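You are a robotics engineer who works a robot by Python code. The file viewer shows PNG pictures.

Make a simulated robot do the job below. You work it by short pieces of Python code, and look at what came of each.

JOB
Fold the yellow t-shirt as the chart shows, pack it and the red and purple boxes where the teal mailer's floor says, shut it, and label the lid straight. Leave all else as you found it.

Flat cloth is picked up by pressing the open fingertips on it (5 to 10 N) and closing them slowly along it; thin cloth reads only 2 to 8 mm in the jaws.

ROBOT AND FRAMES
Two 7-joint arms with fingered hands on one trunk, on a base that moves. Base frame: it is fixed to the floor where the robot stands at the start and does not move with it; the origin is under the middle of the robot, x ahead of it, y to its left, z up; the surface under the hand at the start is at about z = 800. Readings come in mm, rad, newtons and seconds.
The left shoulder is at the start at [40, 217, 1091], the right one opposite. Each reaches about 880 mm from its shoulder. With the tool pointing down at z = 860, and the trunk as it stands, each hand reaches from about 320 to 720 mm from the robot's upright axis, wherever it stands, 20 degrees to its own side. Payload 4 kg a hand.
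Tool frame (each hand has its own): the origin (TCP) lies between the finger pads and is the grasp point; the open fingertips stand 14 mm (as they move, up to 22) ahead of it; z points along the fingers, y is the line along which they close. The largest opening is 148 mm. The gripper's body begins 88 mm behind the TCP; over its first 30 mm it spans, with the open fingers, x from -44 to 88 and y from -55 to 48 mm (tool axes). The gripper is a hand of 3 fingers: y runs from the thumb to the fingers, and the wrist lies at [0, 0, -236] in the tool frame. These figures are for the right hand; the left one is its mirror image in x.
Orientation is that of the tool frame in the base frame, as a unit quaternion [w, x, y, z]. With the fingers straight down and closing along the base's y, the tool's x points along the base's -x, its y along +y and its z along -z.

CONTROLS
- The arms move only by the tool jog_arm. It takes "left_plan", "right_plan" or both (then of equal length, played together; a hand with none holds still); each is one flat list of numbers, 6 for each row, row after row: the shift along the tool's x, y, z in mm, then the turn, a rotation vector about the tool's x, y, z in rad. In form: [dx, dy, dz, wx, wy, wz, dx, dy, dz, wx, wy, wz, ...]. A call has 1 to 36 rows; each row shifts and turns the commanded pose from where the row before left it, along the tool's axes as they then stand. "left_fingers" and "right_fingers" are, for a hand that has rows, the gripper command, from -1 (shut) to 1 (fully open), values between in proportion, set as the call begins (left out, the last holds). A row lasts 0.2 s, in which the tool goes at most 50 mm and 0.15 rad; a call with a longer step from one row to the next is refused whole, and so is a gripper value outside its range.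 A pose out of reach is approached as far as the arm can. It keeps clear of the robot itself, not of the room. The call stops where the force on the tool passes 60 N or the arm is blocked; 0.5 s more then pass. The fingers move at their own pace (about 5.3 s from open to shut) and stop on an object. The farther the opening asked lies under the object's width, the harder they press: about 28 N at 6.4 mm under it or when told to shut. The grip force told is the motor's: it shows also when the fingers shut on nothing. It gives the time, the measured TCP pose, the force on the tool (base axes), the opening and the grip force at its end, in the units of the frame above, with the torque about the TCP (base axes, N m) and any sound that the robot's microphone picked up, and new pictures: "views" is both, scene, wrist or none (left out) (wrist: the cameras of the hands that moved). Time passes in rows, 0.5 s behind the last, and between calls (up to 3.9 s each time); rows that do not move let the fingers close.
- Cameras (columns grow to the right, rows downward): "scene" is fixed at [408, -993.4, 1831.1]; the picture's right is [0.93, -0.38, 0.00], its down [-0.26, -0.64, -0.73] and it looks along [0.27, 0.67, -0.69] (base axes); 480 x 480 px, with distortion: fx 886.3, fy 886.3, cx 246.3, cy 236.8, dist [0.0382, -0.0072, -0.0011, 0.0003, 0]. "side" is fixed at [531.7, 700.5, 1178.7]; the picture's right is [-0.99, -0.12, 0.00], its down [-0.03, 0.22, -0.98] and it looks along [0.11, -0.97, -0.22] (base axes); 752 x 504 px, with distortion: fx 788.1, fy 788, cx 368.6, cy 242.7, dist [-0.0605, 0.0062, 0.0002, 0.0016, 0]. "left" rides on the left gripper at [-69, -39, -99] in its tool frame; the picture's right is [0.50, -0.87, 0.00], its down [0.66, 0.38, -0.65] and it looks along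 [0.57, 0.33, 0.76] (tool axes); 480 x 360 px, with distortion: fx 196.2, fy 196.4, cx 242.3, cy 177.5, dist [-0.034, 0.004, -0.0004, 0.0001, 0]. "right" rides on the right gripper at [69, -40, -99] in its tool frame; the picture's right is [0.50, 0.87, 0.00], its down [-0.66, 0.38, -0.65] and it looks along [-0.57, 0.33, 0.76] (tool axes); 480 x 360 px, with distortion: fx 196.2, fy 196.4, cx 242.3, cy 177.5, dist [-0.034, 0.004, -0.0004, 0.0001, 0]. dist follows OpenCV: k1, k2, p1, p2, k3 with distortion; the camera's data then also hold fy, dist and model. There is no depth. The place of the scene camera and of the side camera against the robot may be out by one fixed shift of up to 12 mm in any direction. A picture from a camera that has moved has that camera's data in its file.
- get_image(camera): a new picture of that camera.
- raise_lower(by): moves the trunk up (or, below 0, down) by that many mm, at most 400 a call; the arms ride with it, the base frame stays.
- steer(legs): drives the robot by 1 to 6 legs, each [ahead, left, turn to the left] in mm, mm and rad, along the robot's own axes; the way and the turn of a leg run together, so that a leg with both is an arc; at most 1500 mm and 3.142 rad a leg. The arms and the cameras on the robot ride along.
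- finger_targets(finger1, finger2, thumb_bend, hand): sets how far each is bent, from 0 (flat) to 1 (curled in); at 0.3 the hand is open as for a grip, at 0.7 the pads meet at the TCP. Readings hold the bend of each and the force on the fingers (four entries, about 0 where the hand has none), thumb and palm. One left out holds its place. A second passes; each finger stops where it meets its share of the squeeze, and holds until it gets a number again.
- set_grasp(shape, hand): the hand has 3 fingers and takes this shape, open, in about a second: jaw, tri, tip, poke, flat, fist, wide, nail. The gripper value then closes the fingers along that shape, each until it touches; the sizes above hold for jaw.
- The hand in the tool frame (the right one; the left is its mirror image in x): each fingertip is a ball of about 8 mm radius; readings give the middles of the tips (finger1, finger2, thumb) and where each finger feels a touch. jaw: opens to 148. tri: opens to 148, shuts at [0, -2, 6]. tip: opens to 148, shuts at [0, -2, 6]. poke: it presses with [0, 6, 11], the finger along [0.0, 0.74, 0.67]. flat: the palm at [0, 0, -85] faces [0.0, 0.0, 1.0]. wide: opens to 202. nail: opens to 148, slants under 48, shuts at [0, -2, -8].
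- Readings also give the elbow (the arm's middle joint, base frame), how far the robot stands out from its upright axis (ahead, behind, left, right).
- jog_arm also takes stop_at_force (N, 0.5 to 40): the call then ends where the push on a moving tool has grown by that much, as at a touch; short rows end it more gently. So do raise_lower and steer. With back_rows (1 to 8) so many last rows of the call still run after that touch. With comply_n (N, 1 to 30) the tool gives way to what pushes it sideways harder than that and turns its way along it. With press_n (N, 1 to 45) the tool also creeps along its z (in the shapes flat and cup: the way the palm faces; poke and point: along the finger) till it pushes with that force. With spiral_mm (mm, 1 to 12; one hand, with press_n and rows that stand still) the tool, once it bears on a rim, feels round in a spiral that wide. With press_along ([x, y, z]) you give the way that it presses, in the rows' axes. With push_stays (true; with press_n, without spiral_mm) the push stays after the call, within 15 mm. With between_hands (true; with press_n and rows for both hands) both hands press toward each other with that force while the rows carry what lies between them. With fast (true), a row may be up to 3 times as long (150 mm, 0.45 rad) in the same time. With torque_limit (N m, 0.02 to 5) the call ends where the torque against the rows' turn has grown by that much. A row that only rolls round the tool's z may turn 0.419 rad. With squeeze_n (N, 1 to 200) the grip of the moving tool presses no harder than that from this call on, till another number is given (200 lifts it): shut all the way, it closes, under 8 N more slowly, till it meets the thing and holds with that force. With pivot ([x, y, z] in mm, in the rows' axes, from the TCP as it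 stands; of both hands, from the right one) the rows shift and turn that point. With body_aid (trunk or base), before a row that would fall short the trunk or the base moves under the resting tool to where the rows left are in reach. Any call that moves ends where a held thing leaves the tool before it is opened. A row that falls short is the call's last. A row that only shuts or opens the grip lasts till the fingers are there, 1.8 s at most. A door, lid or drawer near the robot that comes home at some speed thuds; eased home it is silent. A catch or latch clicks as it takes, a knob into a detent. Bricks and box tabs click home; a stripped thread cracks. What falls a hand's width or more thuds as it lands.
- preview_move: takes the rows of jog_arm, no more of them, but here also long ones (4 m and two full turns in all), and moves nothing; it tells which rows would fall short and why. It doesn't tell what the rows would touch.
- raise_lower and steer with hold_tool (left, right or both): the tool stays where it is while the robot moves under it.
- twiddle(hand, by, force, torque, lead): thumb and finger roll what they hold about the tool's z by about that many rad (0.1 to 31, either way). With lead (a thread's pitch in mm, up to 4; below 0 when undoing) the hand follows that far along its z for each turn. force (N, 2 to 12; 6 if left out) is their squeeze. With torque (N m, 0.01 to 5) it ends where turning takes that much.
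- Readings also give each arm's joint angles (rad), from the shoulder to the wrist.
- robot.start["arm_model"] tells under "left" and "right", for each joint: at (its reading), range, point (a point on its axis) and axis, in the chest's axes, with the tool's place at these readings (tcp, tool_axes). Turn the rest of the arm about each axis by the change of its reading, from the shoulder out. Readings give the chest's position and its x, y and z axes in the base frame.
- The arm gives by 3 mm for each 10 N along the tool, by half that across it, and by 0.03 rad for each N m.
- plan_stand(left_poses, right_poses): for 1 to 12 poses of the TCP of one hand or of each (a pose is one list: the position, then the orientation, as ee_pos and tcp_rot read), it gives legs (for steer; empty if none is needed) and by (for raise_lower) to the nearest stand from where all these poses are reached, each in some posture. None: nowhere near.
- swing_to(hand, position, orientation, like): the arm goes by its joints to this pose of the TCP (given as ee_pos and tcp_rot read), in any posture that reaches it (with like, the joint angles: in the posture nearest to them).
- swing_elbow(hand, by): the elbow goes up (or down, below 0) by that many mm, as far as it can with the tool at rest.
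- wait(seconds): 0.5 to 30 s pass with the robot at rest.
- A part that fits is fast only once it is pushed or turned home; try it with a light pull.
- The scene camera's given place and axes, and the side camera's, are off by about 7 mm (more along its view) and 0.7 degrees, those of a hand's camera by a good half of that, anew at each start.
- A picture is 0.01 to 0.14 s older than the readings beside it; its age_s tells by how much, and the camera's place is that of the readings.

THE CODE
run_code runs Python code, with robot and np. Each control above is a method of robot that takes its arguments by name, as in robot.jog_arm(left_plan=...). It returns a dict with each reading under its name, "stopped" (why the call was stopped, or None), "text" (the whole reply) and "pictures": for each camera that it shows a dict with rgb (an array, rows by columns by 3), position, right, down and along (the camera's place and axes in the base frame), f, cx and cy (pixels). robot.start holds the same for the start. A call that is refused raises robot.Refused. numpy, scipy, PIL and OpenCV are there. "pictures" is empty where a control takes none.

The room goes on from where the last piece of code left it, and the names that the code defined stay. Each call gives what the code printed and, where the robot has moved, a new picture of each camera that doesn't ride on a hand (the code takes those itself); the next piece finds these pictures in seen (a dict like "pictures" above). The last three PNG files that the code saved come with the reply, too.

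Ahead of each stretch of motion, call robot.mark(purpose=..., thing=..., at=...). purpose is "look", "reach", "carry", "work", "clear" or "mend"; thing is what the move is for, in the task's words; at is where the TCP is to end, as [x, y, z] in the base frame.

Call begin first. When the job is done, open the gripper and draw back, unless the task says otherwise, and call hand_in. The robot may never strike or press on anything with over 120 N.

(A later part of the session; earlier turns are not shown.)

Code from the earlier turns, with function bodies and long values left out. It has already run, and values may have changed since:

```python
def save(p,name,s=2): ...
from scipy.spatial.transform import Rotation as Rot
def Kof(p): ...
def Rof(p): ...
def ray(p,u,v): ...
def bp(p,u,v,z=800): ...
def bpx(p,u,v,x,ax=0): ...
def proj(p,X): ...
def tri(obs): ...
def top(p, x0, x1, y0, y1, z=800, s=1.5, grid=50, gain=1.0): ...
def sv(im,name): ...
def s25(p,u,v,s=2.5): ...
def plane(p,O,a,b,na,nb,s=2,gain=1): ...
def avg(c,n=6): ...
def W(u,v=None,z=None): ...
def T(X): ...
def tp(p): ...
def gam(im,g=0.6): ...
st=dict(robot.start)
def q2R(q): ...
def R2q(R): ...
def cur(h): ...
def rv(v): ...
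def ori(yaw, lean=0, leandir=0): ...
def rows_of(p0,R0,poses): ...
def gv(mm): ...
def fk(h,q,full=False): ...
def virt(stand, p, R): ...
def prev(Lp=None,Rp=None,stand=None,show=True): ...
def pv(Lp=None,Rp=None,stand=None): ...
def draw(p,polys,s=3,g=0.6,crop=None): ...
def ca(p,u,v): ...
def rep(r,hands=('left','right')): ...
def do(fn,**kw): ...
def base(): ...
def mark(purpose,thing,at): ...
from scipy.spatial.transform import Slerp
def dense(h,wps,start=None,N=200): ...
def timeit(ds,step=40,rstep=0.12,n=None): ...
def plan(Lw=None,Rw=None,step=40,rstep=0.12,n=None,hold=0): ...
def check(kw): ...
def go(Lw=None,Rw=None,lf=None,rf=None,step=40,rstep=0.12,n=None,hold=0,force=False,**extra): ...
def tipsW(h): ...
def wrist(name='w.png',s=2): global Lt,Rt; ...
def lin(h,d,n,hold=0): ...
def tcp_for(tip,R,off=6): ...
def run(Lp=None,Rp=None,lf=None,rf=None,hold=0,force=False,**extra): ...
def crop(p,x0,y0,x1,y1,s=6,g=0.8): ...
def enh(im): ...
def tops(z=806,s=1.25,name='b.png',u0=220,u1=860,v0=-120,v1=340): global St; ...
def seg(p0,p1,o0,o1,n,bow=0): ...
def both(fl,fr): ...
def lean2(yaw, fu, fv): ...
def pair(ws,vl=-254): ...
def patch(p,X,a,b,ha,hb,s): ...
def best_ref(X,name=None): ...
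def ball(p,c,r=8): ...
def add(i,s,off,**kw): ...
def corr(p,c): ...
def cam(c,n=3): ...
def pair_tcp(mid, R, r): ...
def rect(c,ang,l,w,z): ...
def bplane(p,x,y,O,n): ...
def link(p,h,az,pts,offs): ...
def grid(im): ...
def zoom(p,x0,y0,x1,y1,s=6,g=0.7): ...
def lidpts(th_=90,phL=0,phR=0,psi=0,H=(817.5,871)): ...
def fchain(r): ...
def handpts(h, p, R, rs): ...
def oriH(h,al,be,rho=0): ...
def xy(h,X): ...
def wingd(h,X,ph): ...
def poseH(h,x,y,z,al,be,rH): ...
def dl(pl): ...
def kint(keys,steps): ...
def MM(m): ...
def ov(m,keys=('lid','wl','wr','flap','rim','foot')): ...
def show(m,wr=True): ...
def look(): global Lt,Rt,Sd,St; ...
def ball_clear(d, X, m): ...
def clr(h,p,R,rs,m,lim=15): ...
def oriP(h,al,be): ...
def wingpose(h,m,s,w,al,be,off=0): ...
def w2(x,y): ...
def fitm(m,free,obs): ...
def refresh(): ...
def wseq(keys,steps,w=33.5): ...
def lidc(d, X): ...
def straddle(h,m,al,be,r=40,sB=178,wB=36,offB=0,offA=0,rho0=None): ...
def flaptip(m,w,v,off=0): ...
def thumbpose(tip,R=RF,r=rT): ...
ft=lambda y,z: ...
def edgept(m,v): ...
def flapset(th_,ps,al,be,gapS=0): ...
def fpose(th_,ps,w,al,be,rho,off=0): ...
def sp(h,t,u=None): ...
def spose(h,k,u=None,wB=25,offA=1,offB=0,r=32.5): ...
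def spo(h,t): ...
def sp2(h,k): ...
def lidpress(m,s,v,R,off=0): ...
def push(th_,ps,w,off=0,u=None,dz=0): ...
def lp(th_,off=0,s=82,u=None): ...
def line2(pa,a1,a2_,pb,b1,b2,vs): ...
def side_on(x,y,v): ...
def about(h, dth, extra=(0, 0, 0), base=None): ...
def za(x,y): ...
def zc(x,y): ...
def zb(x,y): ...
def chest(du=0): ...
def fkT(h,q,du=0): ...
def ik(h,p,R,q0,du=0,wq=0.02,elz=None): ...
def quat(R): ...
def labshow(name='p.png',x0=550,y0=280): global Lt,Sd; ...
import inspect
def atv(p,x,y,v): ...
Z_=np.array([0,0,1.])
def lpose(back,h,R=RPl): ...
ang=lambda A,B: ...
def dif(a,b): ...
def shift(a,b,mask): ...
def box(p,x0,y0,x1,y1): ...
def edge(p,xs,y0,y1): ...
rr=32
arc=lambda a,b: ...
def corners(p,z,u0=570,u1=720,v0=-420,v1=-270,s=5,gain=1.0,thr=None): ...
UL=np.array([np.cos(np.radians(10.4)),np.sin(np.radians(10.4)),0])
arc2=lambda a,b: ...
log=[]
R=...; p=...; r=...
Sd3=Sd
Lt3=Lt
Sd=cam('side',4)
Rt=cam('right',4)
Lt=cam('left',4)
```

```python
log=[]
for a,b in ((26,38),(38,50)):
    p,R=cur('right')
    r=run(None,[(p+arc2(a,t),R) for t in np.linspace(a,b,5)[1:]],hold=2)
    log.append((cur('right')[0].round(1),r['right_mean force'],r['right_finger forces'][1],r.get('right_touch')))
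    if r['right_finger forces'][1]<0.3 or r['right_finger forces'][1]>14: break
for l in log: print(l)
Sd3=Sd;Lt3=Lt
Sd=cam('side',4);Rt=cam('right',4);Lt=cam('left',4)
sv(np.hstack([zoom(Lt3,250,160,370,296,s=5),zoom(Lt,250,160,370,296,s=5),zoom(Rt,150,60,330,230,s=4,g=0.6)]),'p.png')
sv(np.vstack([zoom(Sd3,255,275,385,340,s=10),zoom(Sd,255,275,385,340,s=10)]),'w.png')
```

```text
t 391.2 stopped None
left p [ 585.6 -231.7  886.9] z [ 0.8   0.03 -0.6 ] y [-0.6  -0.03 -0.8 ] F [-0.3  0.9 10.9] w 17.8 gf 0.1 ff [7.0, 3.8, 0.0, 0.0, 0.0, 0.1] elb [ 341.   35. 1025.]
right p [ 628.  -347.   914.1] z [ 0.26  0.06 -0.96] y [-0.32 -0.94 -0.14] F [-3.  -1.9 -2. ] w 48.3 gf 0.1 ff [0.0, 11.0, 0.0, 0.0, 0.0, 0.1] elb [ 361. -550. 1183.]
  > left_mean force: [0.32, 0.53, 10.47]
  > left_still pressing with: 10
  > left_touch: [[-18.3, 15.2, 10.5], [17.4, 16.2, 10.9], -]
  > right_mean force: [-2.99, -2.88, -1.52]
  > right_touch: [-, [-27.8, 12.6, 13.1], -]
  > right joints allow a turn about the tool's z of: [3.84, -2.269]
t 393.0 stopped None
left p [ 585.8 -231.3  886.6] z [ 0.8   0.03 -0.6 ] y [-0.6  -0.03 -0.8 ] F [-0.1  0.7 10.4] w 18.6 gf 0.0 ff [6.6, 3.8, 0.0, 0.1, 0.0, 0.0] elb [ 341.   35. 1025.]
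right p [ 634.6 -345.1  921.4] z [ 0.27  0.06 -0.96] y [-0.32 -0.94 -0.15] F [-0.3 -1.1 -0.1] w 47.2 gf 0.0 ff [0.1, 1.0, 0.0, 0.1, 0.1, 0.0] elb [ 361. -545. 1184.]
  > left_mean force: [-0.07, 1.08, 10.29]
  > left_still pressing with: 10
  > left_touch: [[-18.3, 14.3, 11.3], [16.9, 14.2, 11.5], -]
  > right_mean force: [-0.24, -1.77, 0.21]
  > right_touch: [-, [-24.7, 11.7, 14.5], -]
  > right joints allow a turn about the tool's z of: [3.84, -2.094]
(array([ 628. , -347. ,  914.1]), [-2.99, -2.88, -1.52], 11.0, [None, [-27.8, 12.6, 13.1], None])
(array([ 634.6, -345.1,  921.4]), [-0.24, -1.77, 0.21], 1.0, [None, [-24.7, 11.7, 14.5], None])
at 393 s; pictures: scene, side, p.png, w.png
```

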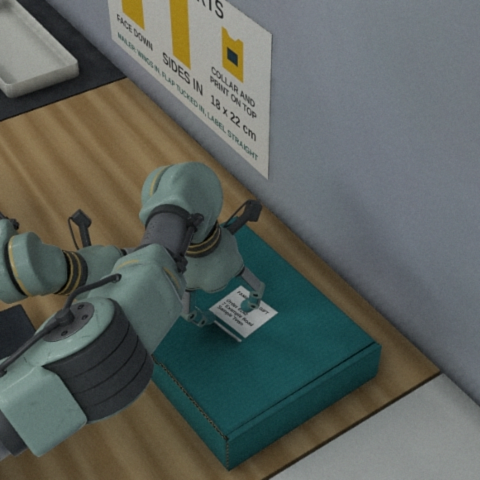

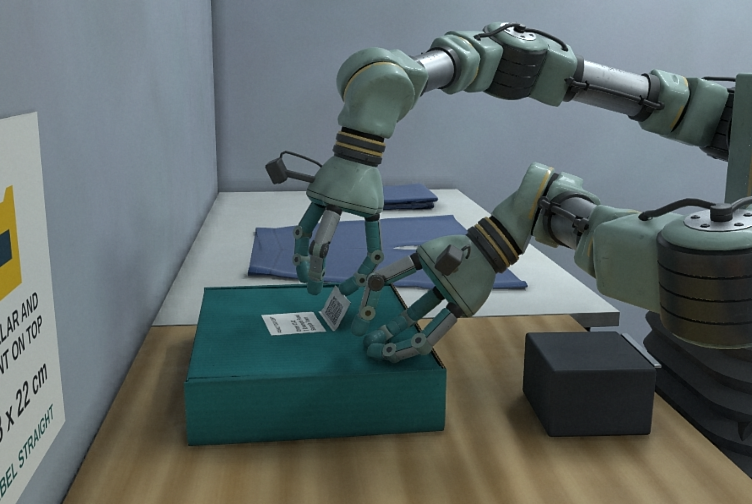

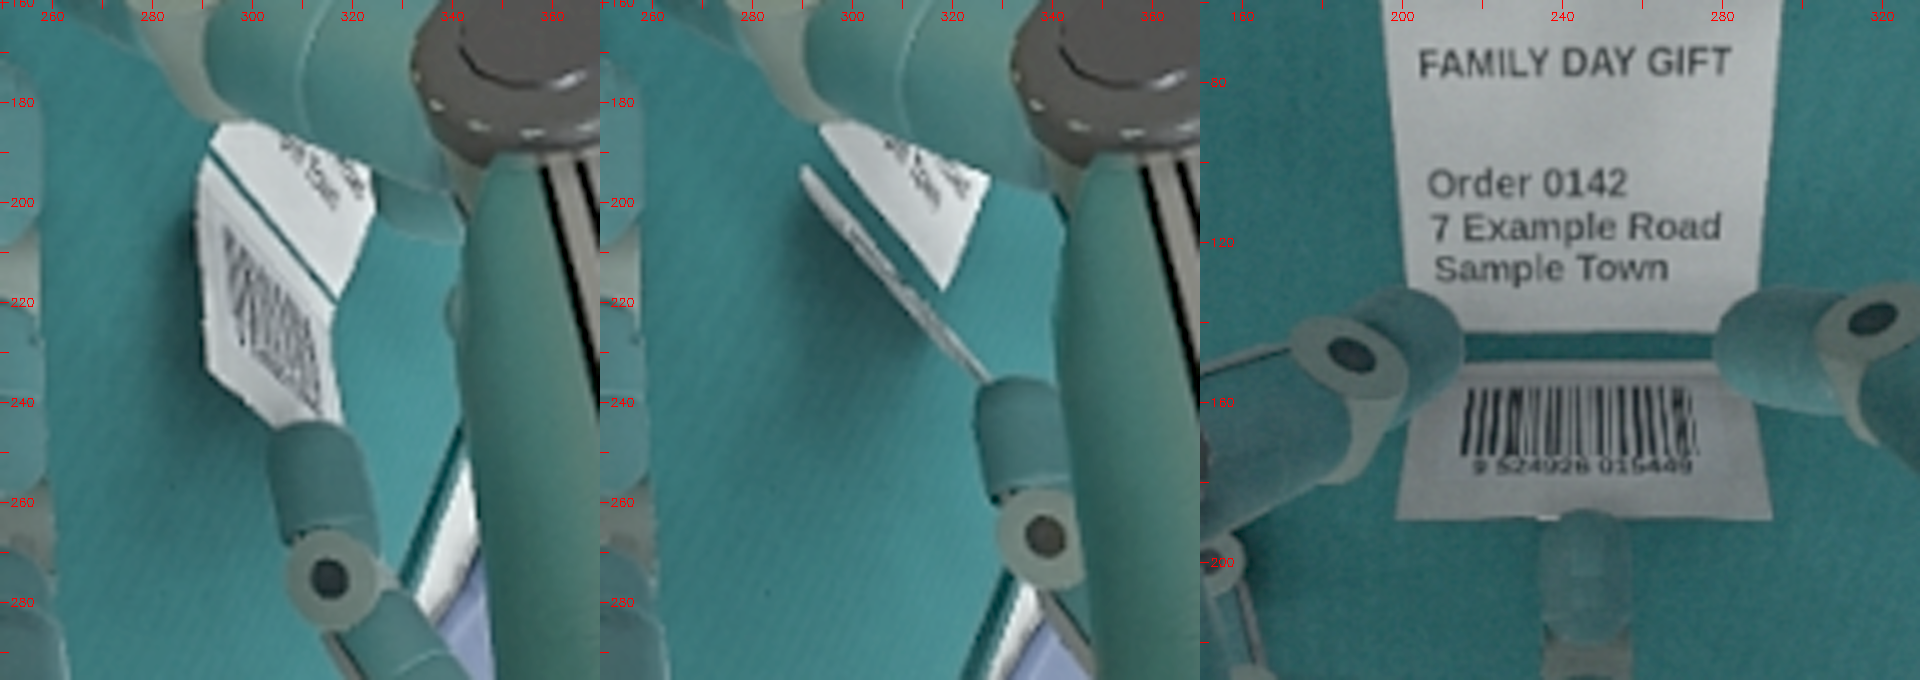

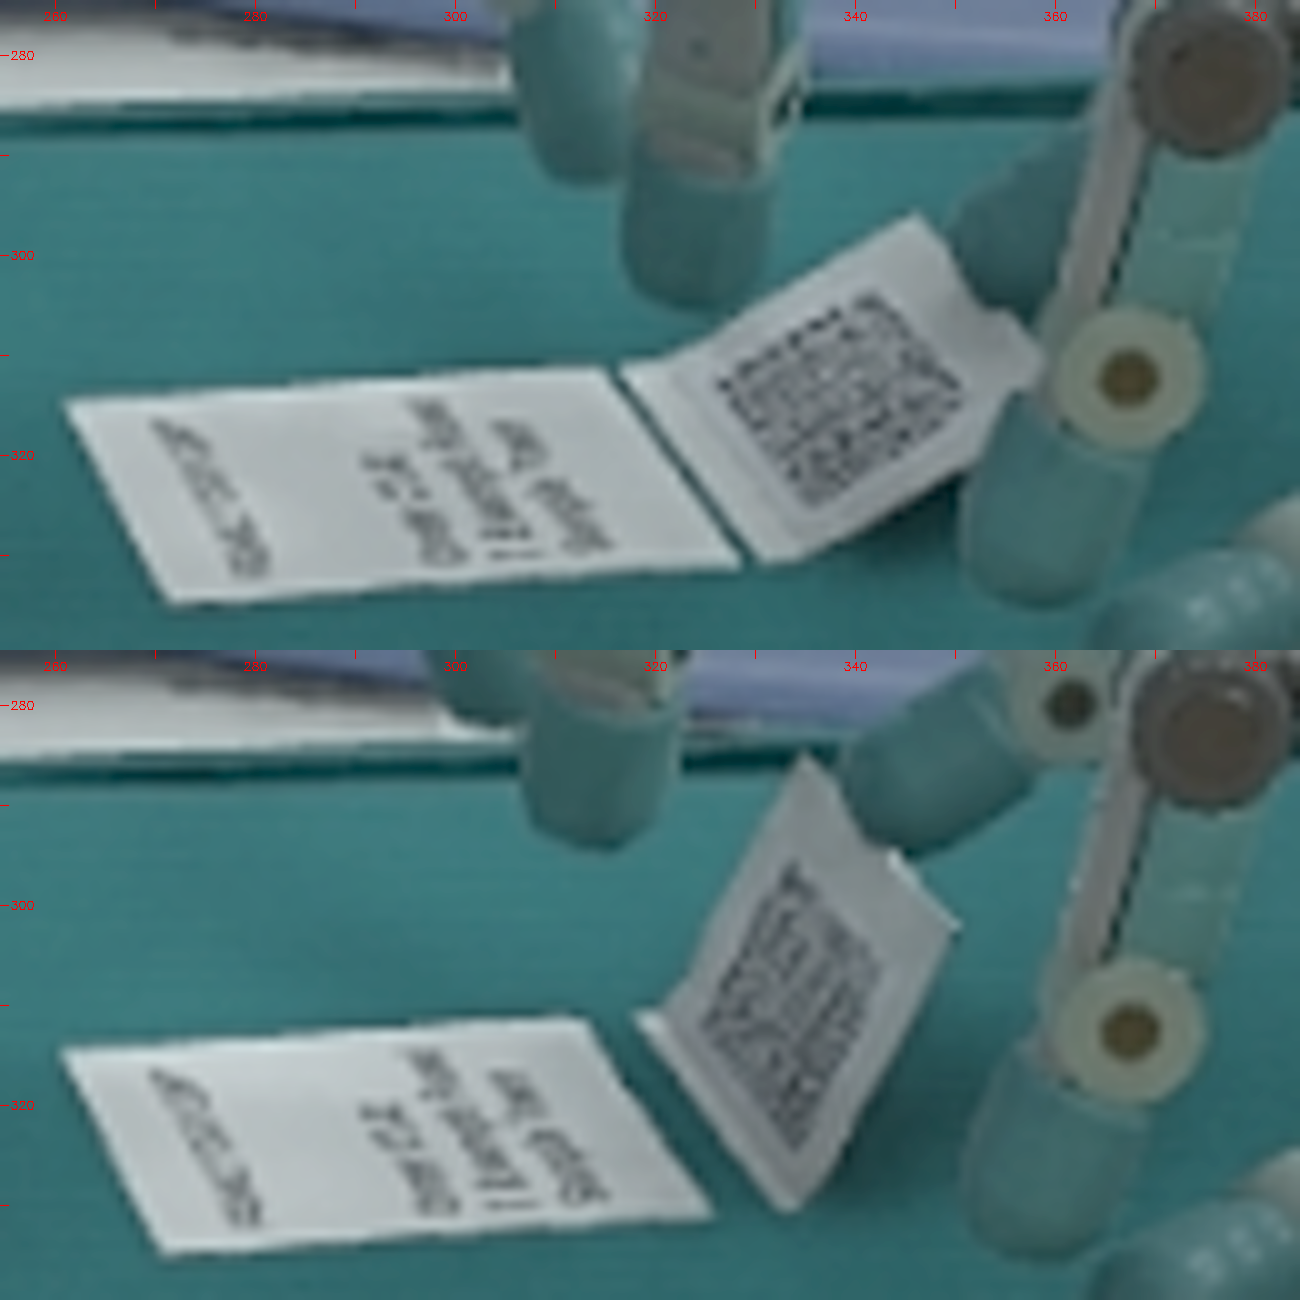

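```python
im=top(Rt,570,730,-420,-270,868.5,5,gain=1.8)
St=cam('scene',4)
sv(np.hstack([im,top(St,570,730,-420,-270,872,5,gain=1.2)]),'p.png')
p,R=cur('right');print(p,R,tipsW('right'),st['right_fingertips'],p+R@np.array([-24.7,11.7,14.5]),p+R@np.array([-26.5,15.3,14.2]))
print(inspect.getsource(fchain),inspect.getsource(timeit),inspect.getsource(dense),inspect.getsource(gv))
```

```text
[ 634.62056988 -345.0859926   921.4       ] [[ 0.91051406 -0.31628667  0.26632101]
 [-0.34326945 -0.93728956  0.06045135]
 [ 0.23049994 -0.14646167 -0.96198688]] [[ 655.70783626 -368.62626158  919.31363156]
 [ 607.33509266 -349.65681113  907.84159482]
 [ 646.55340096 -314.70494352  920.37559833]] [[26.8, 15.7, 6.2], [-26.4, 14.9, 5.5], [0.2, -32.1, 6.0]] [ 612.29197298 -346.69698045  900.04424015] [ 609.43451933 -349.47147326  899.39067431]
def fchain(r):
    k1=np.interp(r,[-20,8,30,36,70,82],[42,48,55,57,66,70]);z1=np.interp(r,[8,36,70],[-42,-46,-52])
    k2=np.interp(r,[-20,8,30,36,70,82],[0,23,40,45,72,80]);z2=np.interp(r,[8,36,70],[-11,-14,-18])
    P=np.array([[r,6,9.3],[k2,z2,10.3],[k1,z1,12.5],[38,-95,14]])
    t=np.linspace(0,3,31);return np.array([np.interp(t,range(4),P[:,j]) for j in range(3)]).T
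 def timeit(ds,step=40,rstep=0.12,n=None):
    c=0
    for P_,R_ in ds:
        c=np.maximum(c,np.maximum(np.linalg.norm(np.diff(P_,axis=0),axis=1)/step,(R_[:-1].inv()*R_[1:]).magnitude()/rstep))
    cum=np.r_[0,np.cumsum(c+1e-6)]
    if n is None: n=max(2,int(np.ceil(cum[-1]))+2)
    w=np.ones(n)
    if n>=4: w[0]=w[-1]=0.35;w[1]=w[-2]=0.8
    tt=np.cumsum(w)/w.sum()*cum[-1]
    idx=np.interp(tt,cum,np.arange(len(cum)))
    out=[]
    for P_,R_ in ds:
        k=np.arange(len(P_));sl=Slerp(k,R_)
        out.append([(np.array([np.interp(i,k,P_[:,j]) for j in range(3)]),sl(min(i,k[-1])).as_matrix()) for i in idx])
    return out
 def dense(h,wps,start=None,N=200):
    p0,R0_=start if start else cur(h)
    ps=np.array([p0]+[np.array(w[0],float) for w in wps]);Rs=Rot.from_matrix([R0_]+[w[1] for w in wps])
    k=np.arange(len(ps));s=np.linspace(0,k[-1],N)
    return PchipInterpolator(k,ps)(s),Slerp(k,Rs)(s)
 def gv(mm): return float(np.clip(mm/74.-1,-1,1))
at 393 s; pictures: p.png
```

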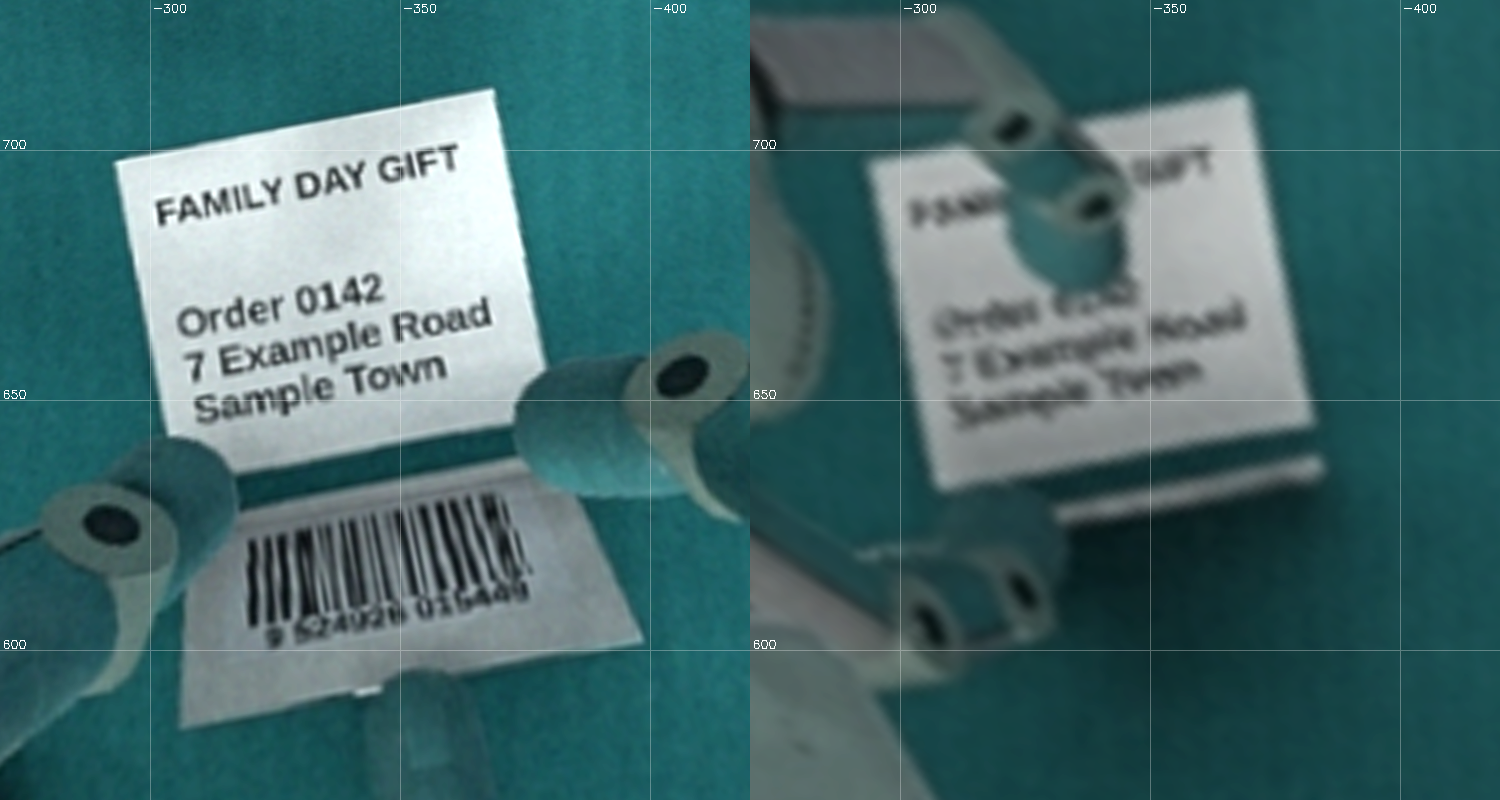

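```python
UL=np.array([np.cos(np.radians(11)),np.sin(np.radians(11)),0]);VL=np.array([-UL[1],UL[0],0])
HG=np.array([630.3,-345.2,868.5]);K=np.array([-26.1,14.9,14.4])
p,R=cur('right');k0=p+R@K-HG;x0,z0,y0=k0@UL,k0[2],k0@VL;R0=np.hypot(x0,z0);th0=np.degrees(np.arctan2(z0,-x0));print(R0,th0,y0)
def hook(th,lean,rad,y=0):
    Rb=ori(251,lean,191);return HG+VL*y+rad*(-UL*np.cos(np.radians(th))+Z_*np.sin(np.radians(th)))-Rb@K,Rb
ks=np.cumsum([.4,.8,1,1,1,1,1,1,.8,.4]);ks/=ks[-1]
Rp=[hook(th0+(91-th0)*k,16+34*k,R0-1.2*min(1,2*k),y0) for k in ks]
AL=np.vstack(handpts('left',*cur('left'),(17,17,17)))
for b,Rb in Rp:
    B=np.vstack(handpts('right',b,Rb,(rr,rr,rr)))
    print(b.round(),(np.linalg.norm(AL[:,None,:3]-B[None,:,:3],axis=2)-AL[:,None,3]-B[None,:,3]).min().round(),(B[:,2]-B[:,3]).min().round(1),end=' | ')
mark('mend','label',Rp[-1][0])
r=run(None,Rp,hold=1)
print(r['right_finger forces'],r.get('right_touch'))
Sd=cam('side',4);Rt=cam('right',4);Lt=cam('left',4)
sv(np.hstack([zoom(Sd,255,255,385,340,s=8),zoom(Rt,150,60,330,230,s=4,g=0.6)]),'p.png')
sv(draw(Lt,[],s=3,g=0.9),'w.png')
```

```text
37.159084087056954 56.11815422485796 -0.07035934561058485
[ 635. -345.  923.] 62.0 898.0 | [ 635. -344.  925.] 62.0 898.6 | [ 636. -344.  927.] 62.0 899.2 | [ 637. -344.  930.] 61.0 899.5 | [ 637. -344.  931.] 59.0 899.7 | [ 638. -344.  933.] 54.0 899.9 | [ 638. -344.  935.] 50.0 899.8 | [ 639. -344.  936.] 46.0 899.6 | [ 639. -344.  936.] 43.0 899.3 | [ 639. -344.  937.] 42.0 899.1 | t 395.6 stopped None
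left p [ 585.9 -231.3  886.6] z [ 0.8   0.03 -0.6 ] y [-0.6  -0.03 -0.8 ] F [ 0.7  1.  10.3] w 18.7 gf 0.0 ff [5.9, 4.1, 0.0, 0.0, 0.0, 0.0] elb [ 341.   35. 1025.]
right p [ 638.1 -343.8  937. ] z [ 0.75  0.14 -0.64] y [-0.15 -0.91 -0.38] F [-0.4 -3.2  3. ] w 48.0 gf 0.1 ff [0.0, 0.0, 0.0, 0.1, 0.0, 0.0] elb [ 348. -615. 1193.]
  > left_still pressing with: 10
  > left_touch: [[-17.7, 14.9, 10.8], [16.3, 15.9, 11.7], -]
  > right joints allow a turn about the tool's z of: [3.316, -3.84]
[0.0, 0.0, 0.0, 0.1, 0.0, 0.0] None
at 396 s; pictures: scene, side, p.png, w.png
```

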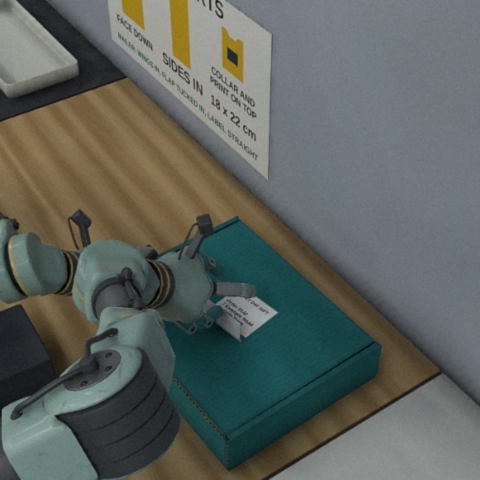

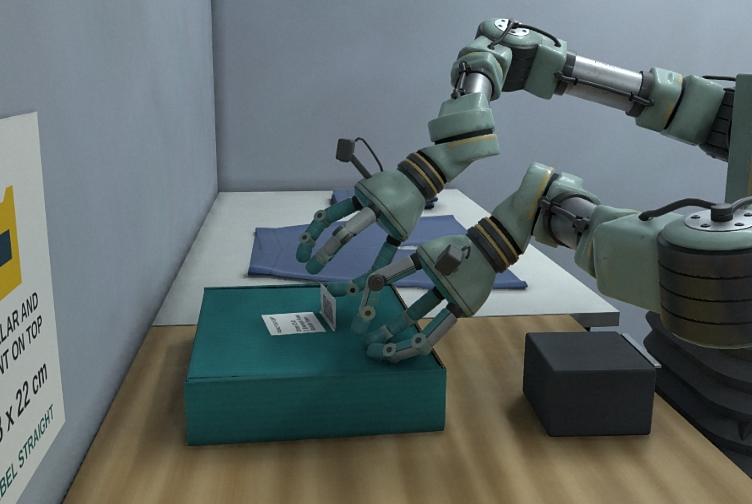

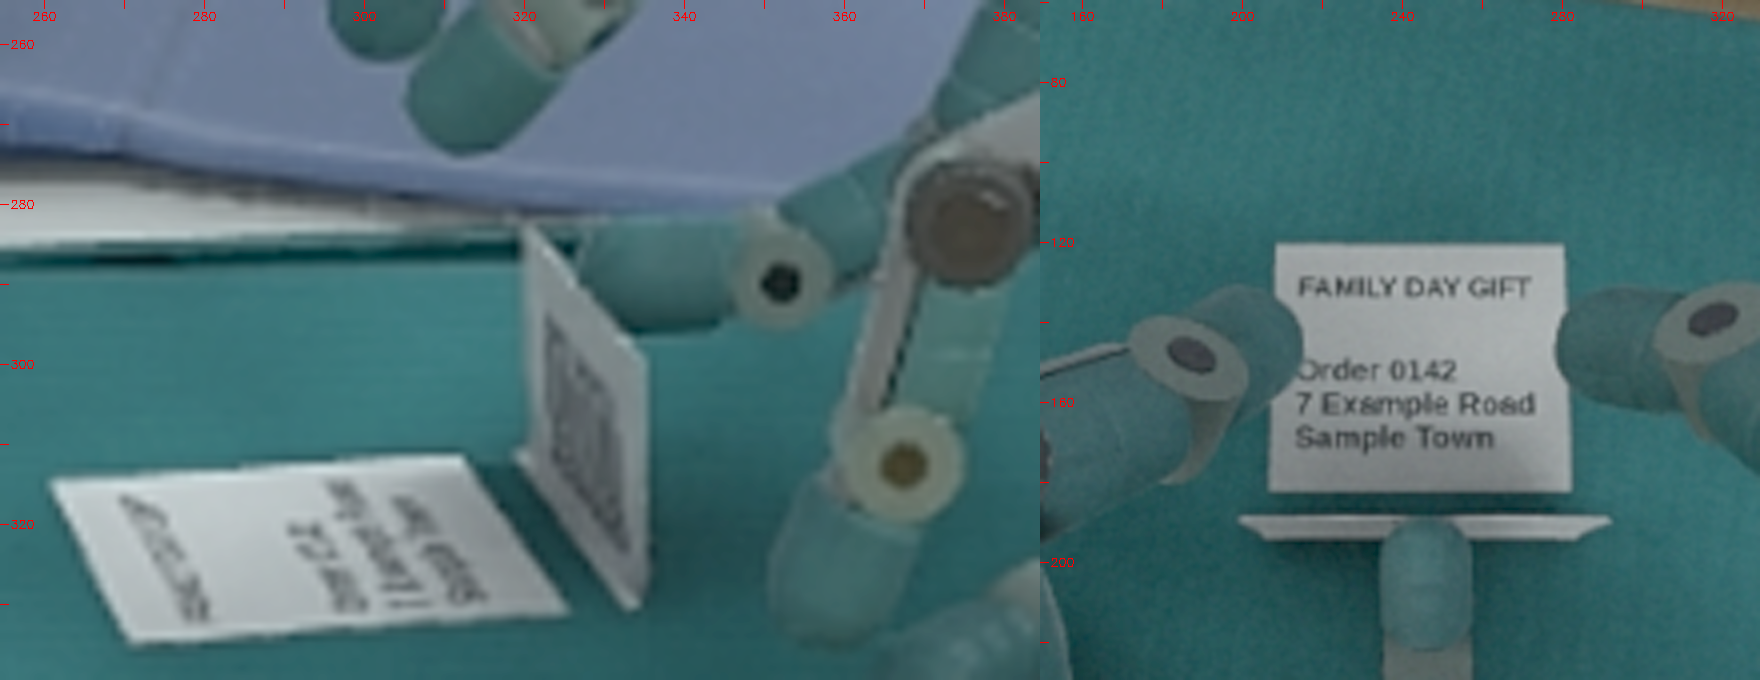

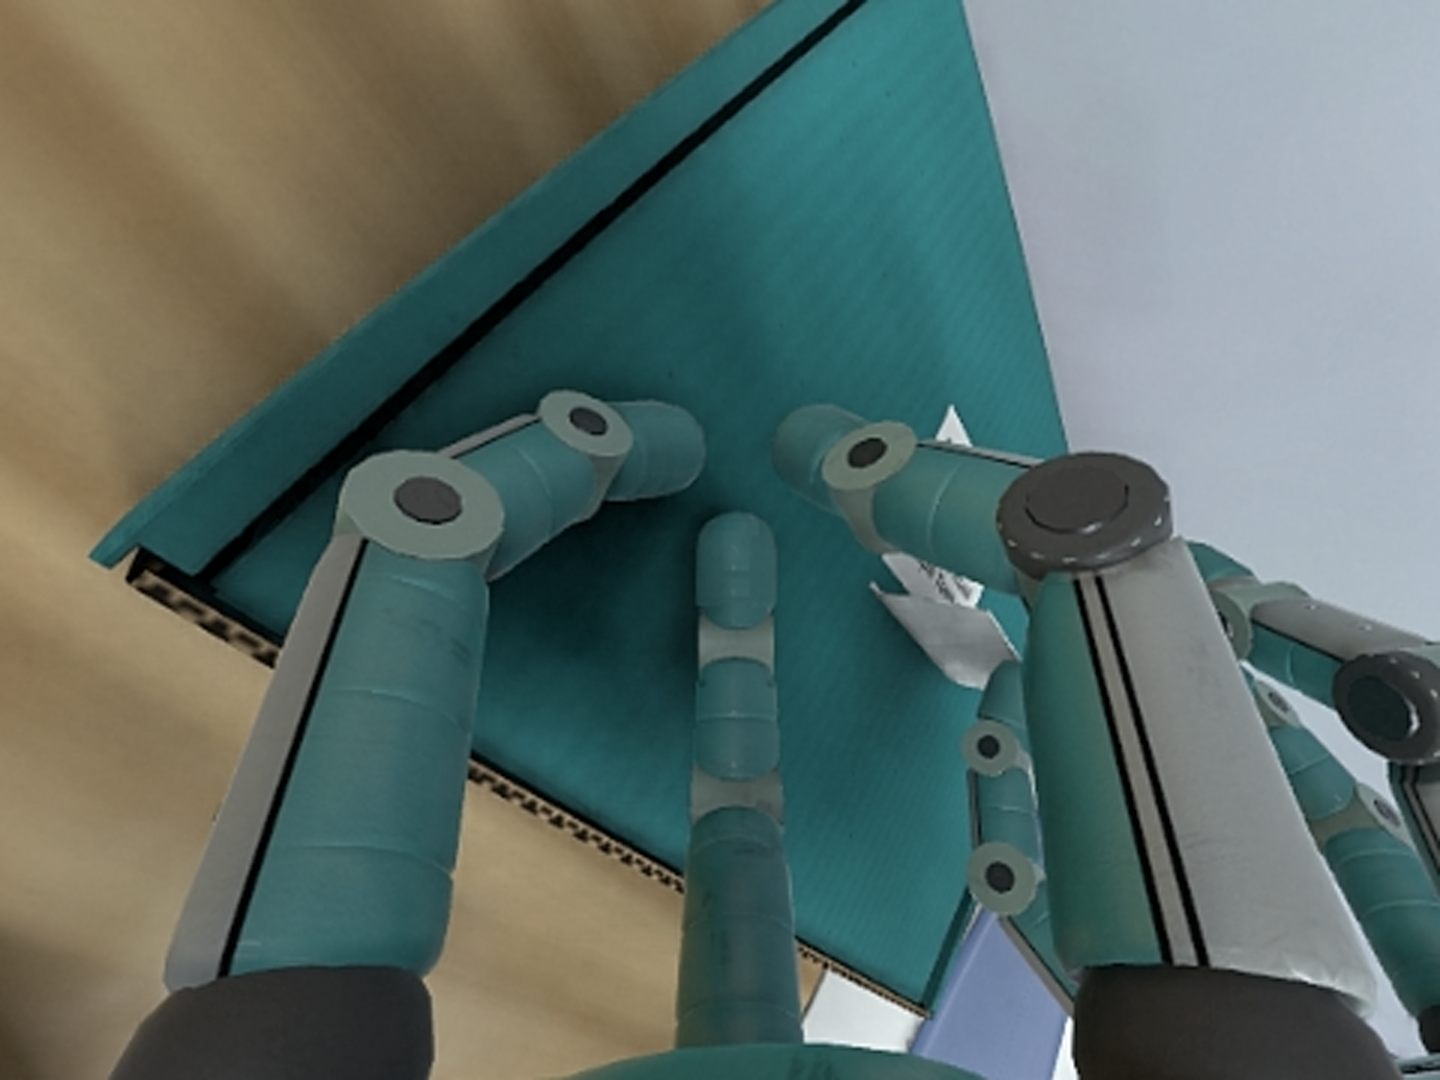

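```python
T2=np.array([-27.4,15.8,5.8])
def ballpose(x,z,lean,r=31.6,yaw=251):
    Rb=ori(yaw,lean,yaw-60);t=np.array([-0.866*r,0.5*r,5.8]);return HG+UL*x+Z_*z-Rb@t,Rb
p,R=cur('right');b0=p+R@T2-HG;print(b0@UL,b0[2],b0@VL)
Rw=[ballpose(b0@UL+0.5,34,50),ballpose(-10,27,48),ballpose(-17,20.5,42)]
r=go(None,Rw,step=5,hold=1)
print(r['right_finger forces'],r.get('right_touch'))
Sd=cam('side',4);Rt=cam('right',4);Lt=cam('left',4)
sv(np.hstack([zoom(Sd,255,255,385,340,s=8),zoom(Rt,150,60,330,230,s=4,g=0.6)]),'p.png')
```

```text
-7.9261960061849654 40.50711751321296 -0.2679699670871917
rows 8
t 397.5 stopped None
left p [ 585.7 -231.1  886.8] z [ 0.8   0.03 -0.6 ] y [-0.6  -0.03 -0.8 ] F [ 0.2  1.4 10.3] w 17.9 gf 0.1 ff [6.2, 4.2, 0.0, 0.0, 0.1, 0.1] elb [ 341.   35. 1025.]
right p [ 633.3 -344.4  914.1] z [ 0.66  0.13 -0.74] y [-0.2  -0.92 -0.33] F [-0.9 -2.3  3. ] w 48.0 gf 0.0 ff [0.0, 0.0, 0.1, 0.0, 0.0, 0.0] elb [ 352. -606. 1188.]
  > left_still pressing with: 10
  > left_touch: [[-17.2, 14.7, 11.1], [18.7, 15.9, 10.8], -]
  > right joints allow a turn about the tool's z of: [3.491, -3.491]
[0.0, 0.0, 0.1, 0.0, 0.0, 0.0] None
at 397 s; pictures: scene, side, p.png
```

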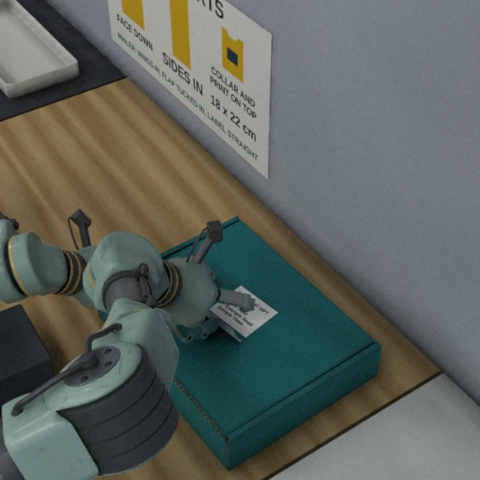

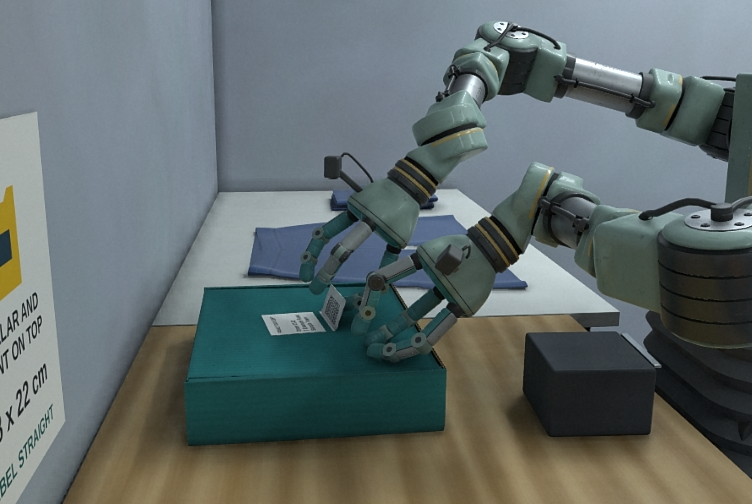

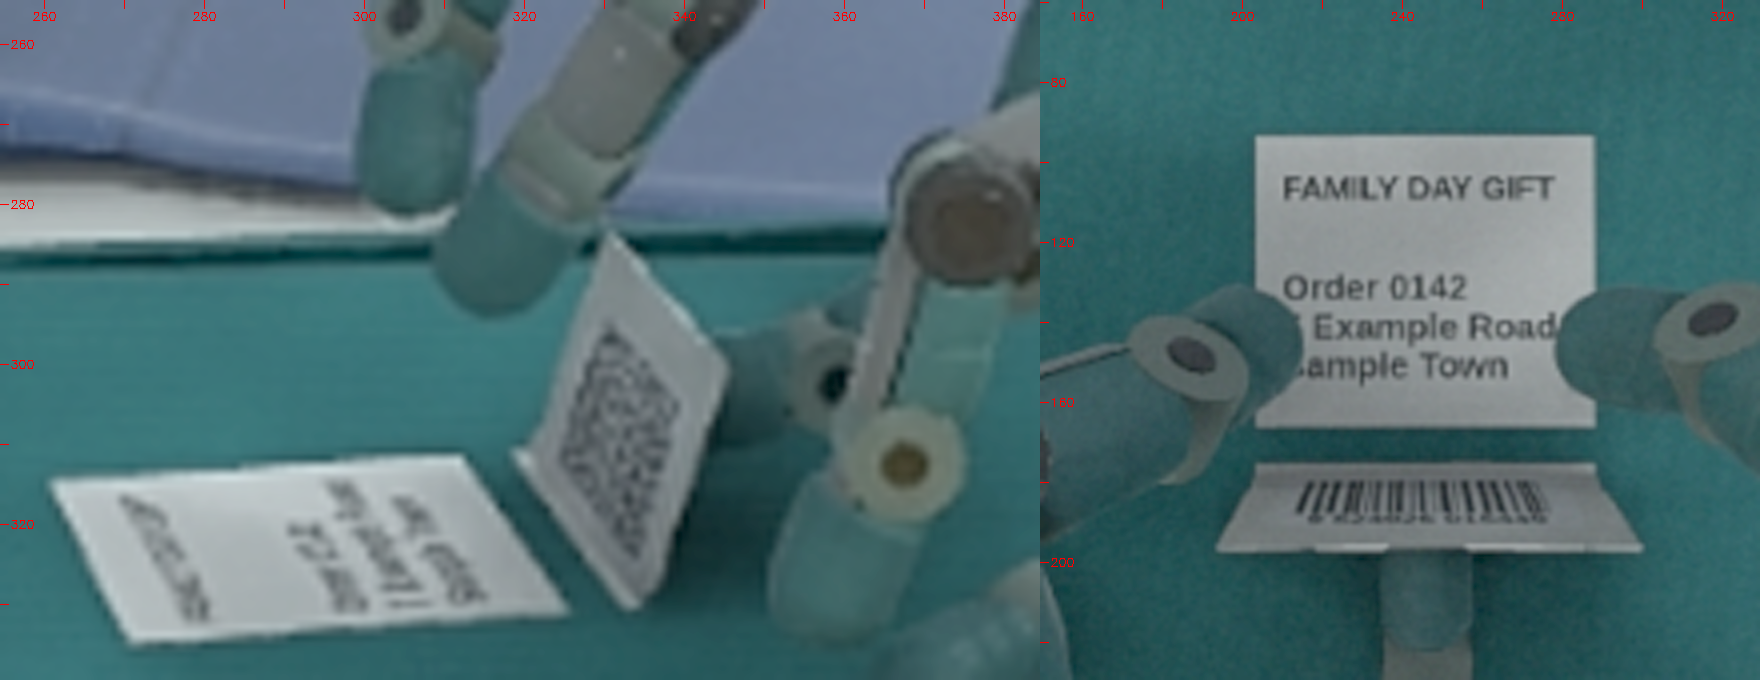

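```python
p,R=cur('right')
a,Ra=ballpose(-20,17,40,16.0)
r=run(None,lin((p,R),(a,Ra),8) if False else [(p+(a-p)*k,Slerp([0,1],Rot.from_matrix([R,Ra]))(k).as_matrix()) for k in np.linspace(0,1,8)[1:]],rf=16,squeeze_n=12)
print(r['right_fingertips'],r['right_grip_width'])
if r['right_grip_width']<20:
    p,R=cur('right');a,Ra=ballpose(-21.4,14.7,40,9.8)
    r=run(None,[(p+(a-p)*k,Ra) for k in (0.6,1)],rf=0,squeeze_n=12,hold=7)
    print(r['right_fingertips'],r['right_finger forces'],r.get('right_touch'))
Sd=cam('side',4);Rt=cam('right',4);Lt=cam('left',4)
sv(np.hstack([zoom(Sd,255,255,385,340,s=8),zoom(Rt,150,60,330,230,s=4,g=0.6)]),'p.png')
```

```text
t 399.3 stopped None
left p [ 585.8 -231.3  886.8] z [ 0.8   0.03 -0.6 ] y [-0.6  -0.03 -0.8 ] F [ 0.6  1.2 10.3] w 18.2 gf 0.0 ff [6.2, 4.0, 0.1, 0.0, 0.0, 0.0] elb [ 341.   36. 1025.]
right p [ 618.6 -348.1  900.4] z [ 0.63  0.12 -0.77] y [-0.21 -0.92 -0.32] F [-0.2 -2.2  2.5] w 15.8 gf 0.1 ff [0.1, 0.0, 0.0, 0.0, 0.0, 0.0] elb [ 351. -609. 1189.]
  > left_still pressing with: 10
  > left_touch: [[-18.0, 15.7, 11.4], [16.7, 16.3, 10.5], -]
  > right joints allow a turn about the tool's z of: [3.491, -3.491]
[[13.7, 8.3, 5.9], [-14.6, 8.9, 5.9], [1.1, -16.0, 4.8]] 15.8
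t 401.1 stopped None
left p [ 585.8 -231.3  886.7] z [ 0.8   0.03 -0.6 ] y [-0.6  -0.03 -0.8 ] F [ 0.1  1.5 10.6] w 17.6 gf 0.0 ff [7.0, 3.4, 0.1, 0.0, 0.0, 0.0] elb [ 341.   35. 1025.]
right p [ 613.1 -348.5  893.4] z [ 0.63  0.12 -0.77] y [-0.21 -0.92 -0.32] F [ 0.5 -2.   2.3] w 0.0 gf 8.4 ff [0.0, 7.0, 0.1, 0.0, 0.0, 0.0] elb [ 352. -610. 1186.]
  > left_mean force: [0.17, 1.63, 10.09]
  > left_still pressing with: 10
  > left_touch: [[-17.3, 14.7, 10.7], [16.7, 15.9, 11.3], -]
  > right_mean force: [0.11, -1.74, 2.83]
  > right_touch: [-, [-3.0, 2.0, 6.8], -]
  > right joints allow a turn about the tool's z of: [3.491, -3.491]
[[6.1, 2.8, 5.7], [-7.1, 3.3, 5.9], [-0.1, -7.2, 5.4]] [0.0, 7.0, 0.1, 0.0, 0.0, 0.0] [None, [-3.0, 2.0, 6.8], None]
at 401 s; pictures: scene, side, p.png
```

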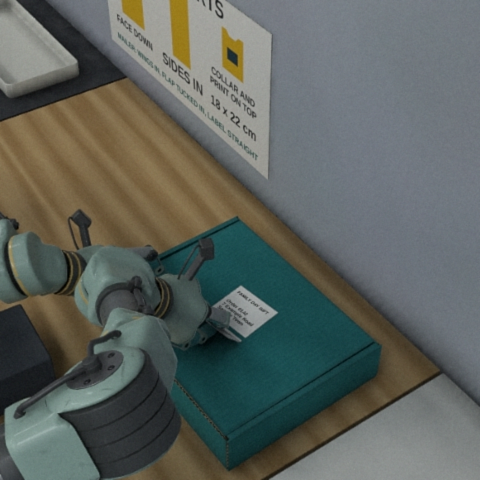

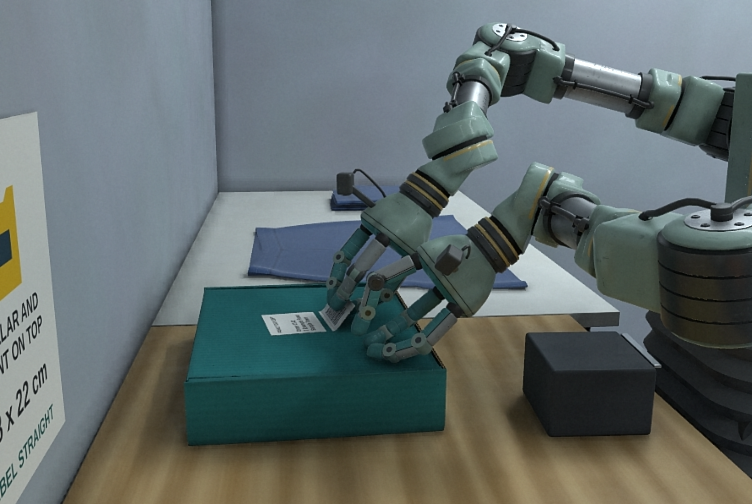

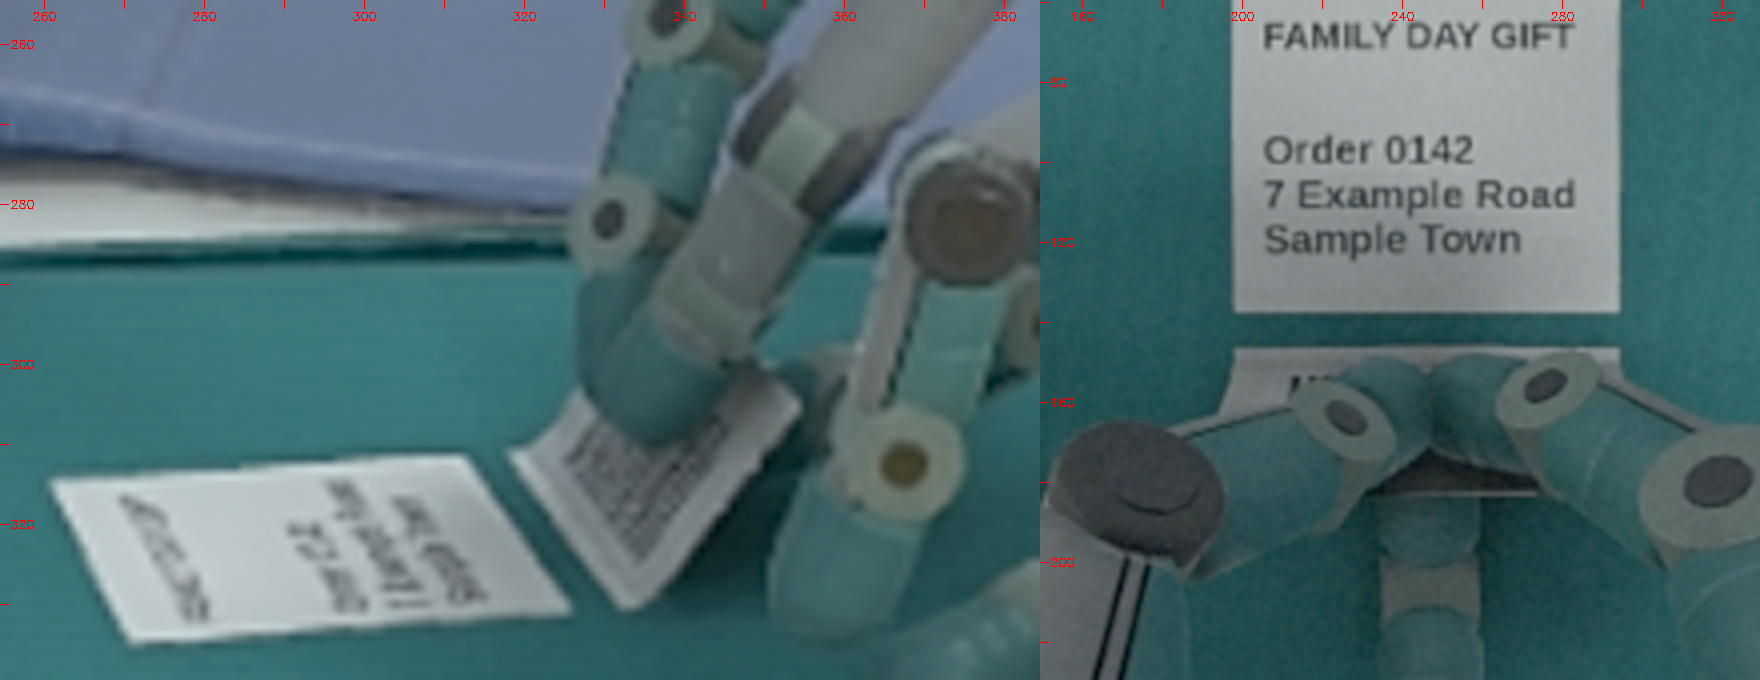

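```python
PR=np.array([-1.3,0.75,6.])
p,R=cur('right');q=p+R@PR-HG;print(q@UL,q[2],np.hypot(q@UL,q[2]));LP=np.hypot(q@UL,q[2]);yv=q@VL
def pinpose(x,z,lean,yaw=251):
    Rb=ori(yaw,lean,yaw-60);return HG+UL*x+VL*yv+Z_*z-Rb@PR,Rb
cs=lambda a:np.array([-np.cos(np.radians(a)),np.sin(np.radians(a))])
def peel1(phi,psi,lean): return pinpose(*(np.array([38,0])+38*cs(phi)+LP*cs(psi)),lean)
Rw=[peel1(4,66,29),peel1(15,77,22),peel1(32,83,20),peel1(50,86,20)]
mark('mend','label',Rw[-1][0])
r=go(None,Rw,step=5,rstep=0.08,hold=2)
print(r['right_fingertips'],r['right_finger forces'],r.get('right_touch'))
Sd=cam('side',4);Rt=cam('right',4);Lt=cam('left',4)
sv(np.hstack([zoom(Sd,245,245,385,340,s=8),zoom(Rt,150,40,330,230,s=4,g=0.6)]),'p.png')
```

```text
-14.777367677779724 19.332523362989605 24.33345546906209
rows 14
t 404.0 stopped None
left p [ 585.2 -230.9  886.8] z [ 0.8   0.03 -0.6 ] y [-0.6  -0.03 -0.8 ] F [-0.8  1.7 10.2] w 17.0 gf 0.0 ff [7.7, 2.5, 0.0, 0.0, 0.1, 0.0] elb [ 341.   36. 1025.]
right p [ 640.9 -342.9  929.5] z [ 0.34  0.07 -0.94] y [-0.29 -0.94 -0.17] F [-1.5 -1.8  2.1] w 0.0 gf 8.4 ff [0.0, 9.0, 0.1, 0.0, 0.0, 0.1] elb [ 357. -551. 1193.]
  > left_mean force: [-0.73, 1.49, 10.37]
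  > left_still pressing with: 10
  > left_touch: [[-17.1, 15.0, 11.8], [18.1, 15.1, 10.6], -]
  > right_mean force: [-0.95, -1.9, 2.17]
  > right_touch: [-, [-2.9, 1.7, 7.1], -]
  > right joints allow a turn about the tool's z of: [3.665, -2.269]
[[6.1, 2.8, 5.7], [-7.1, 3.3, 5.9], [-0.1, -7.2, 5.4]] [0.0, 9.0, 0.1, 0.0, 0.0, 0.1] [None, [-2.9, 1.7, 7.1], None]
at 404 s; pictures: scene, side, p.png
```

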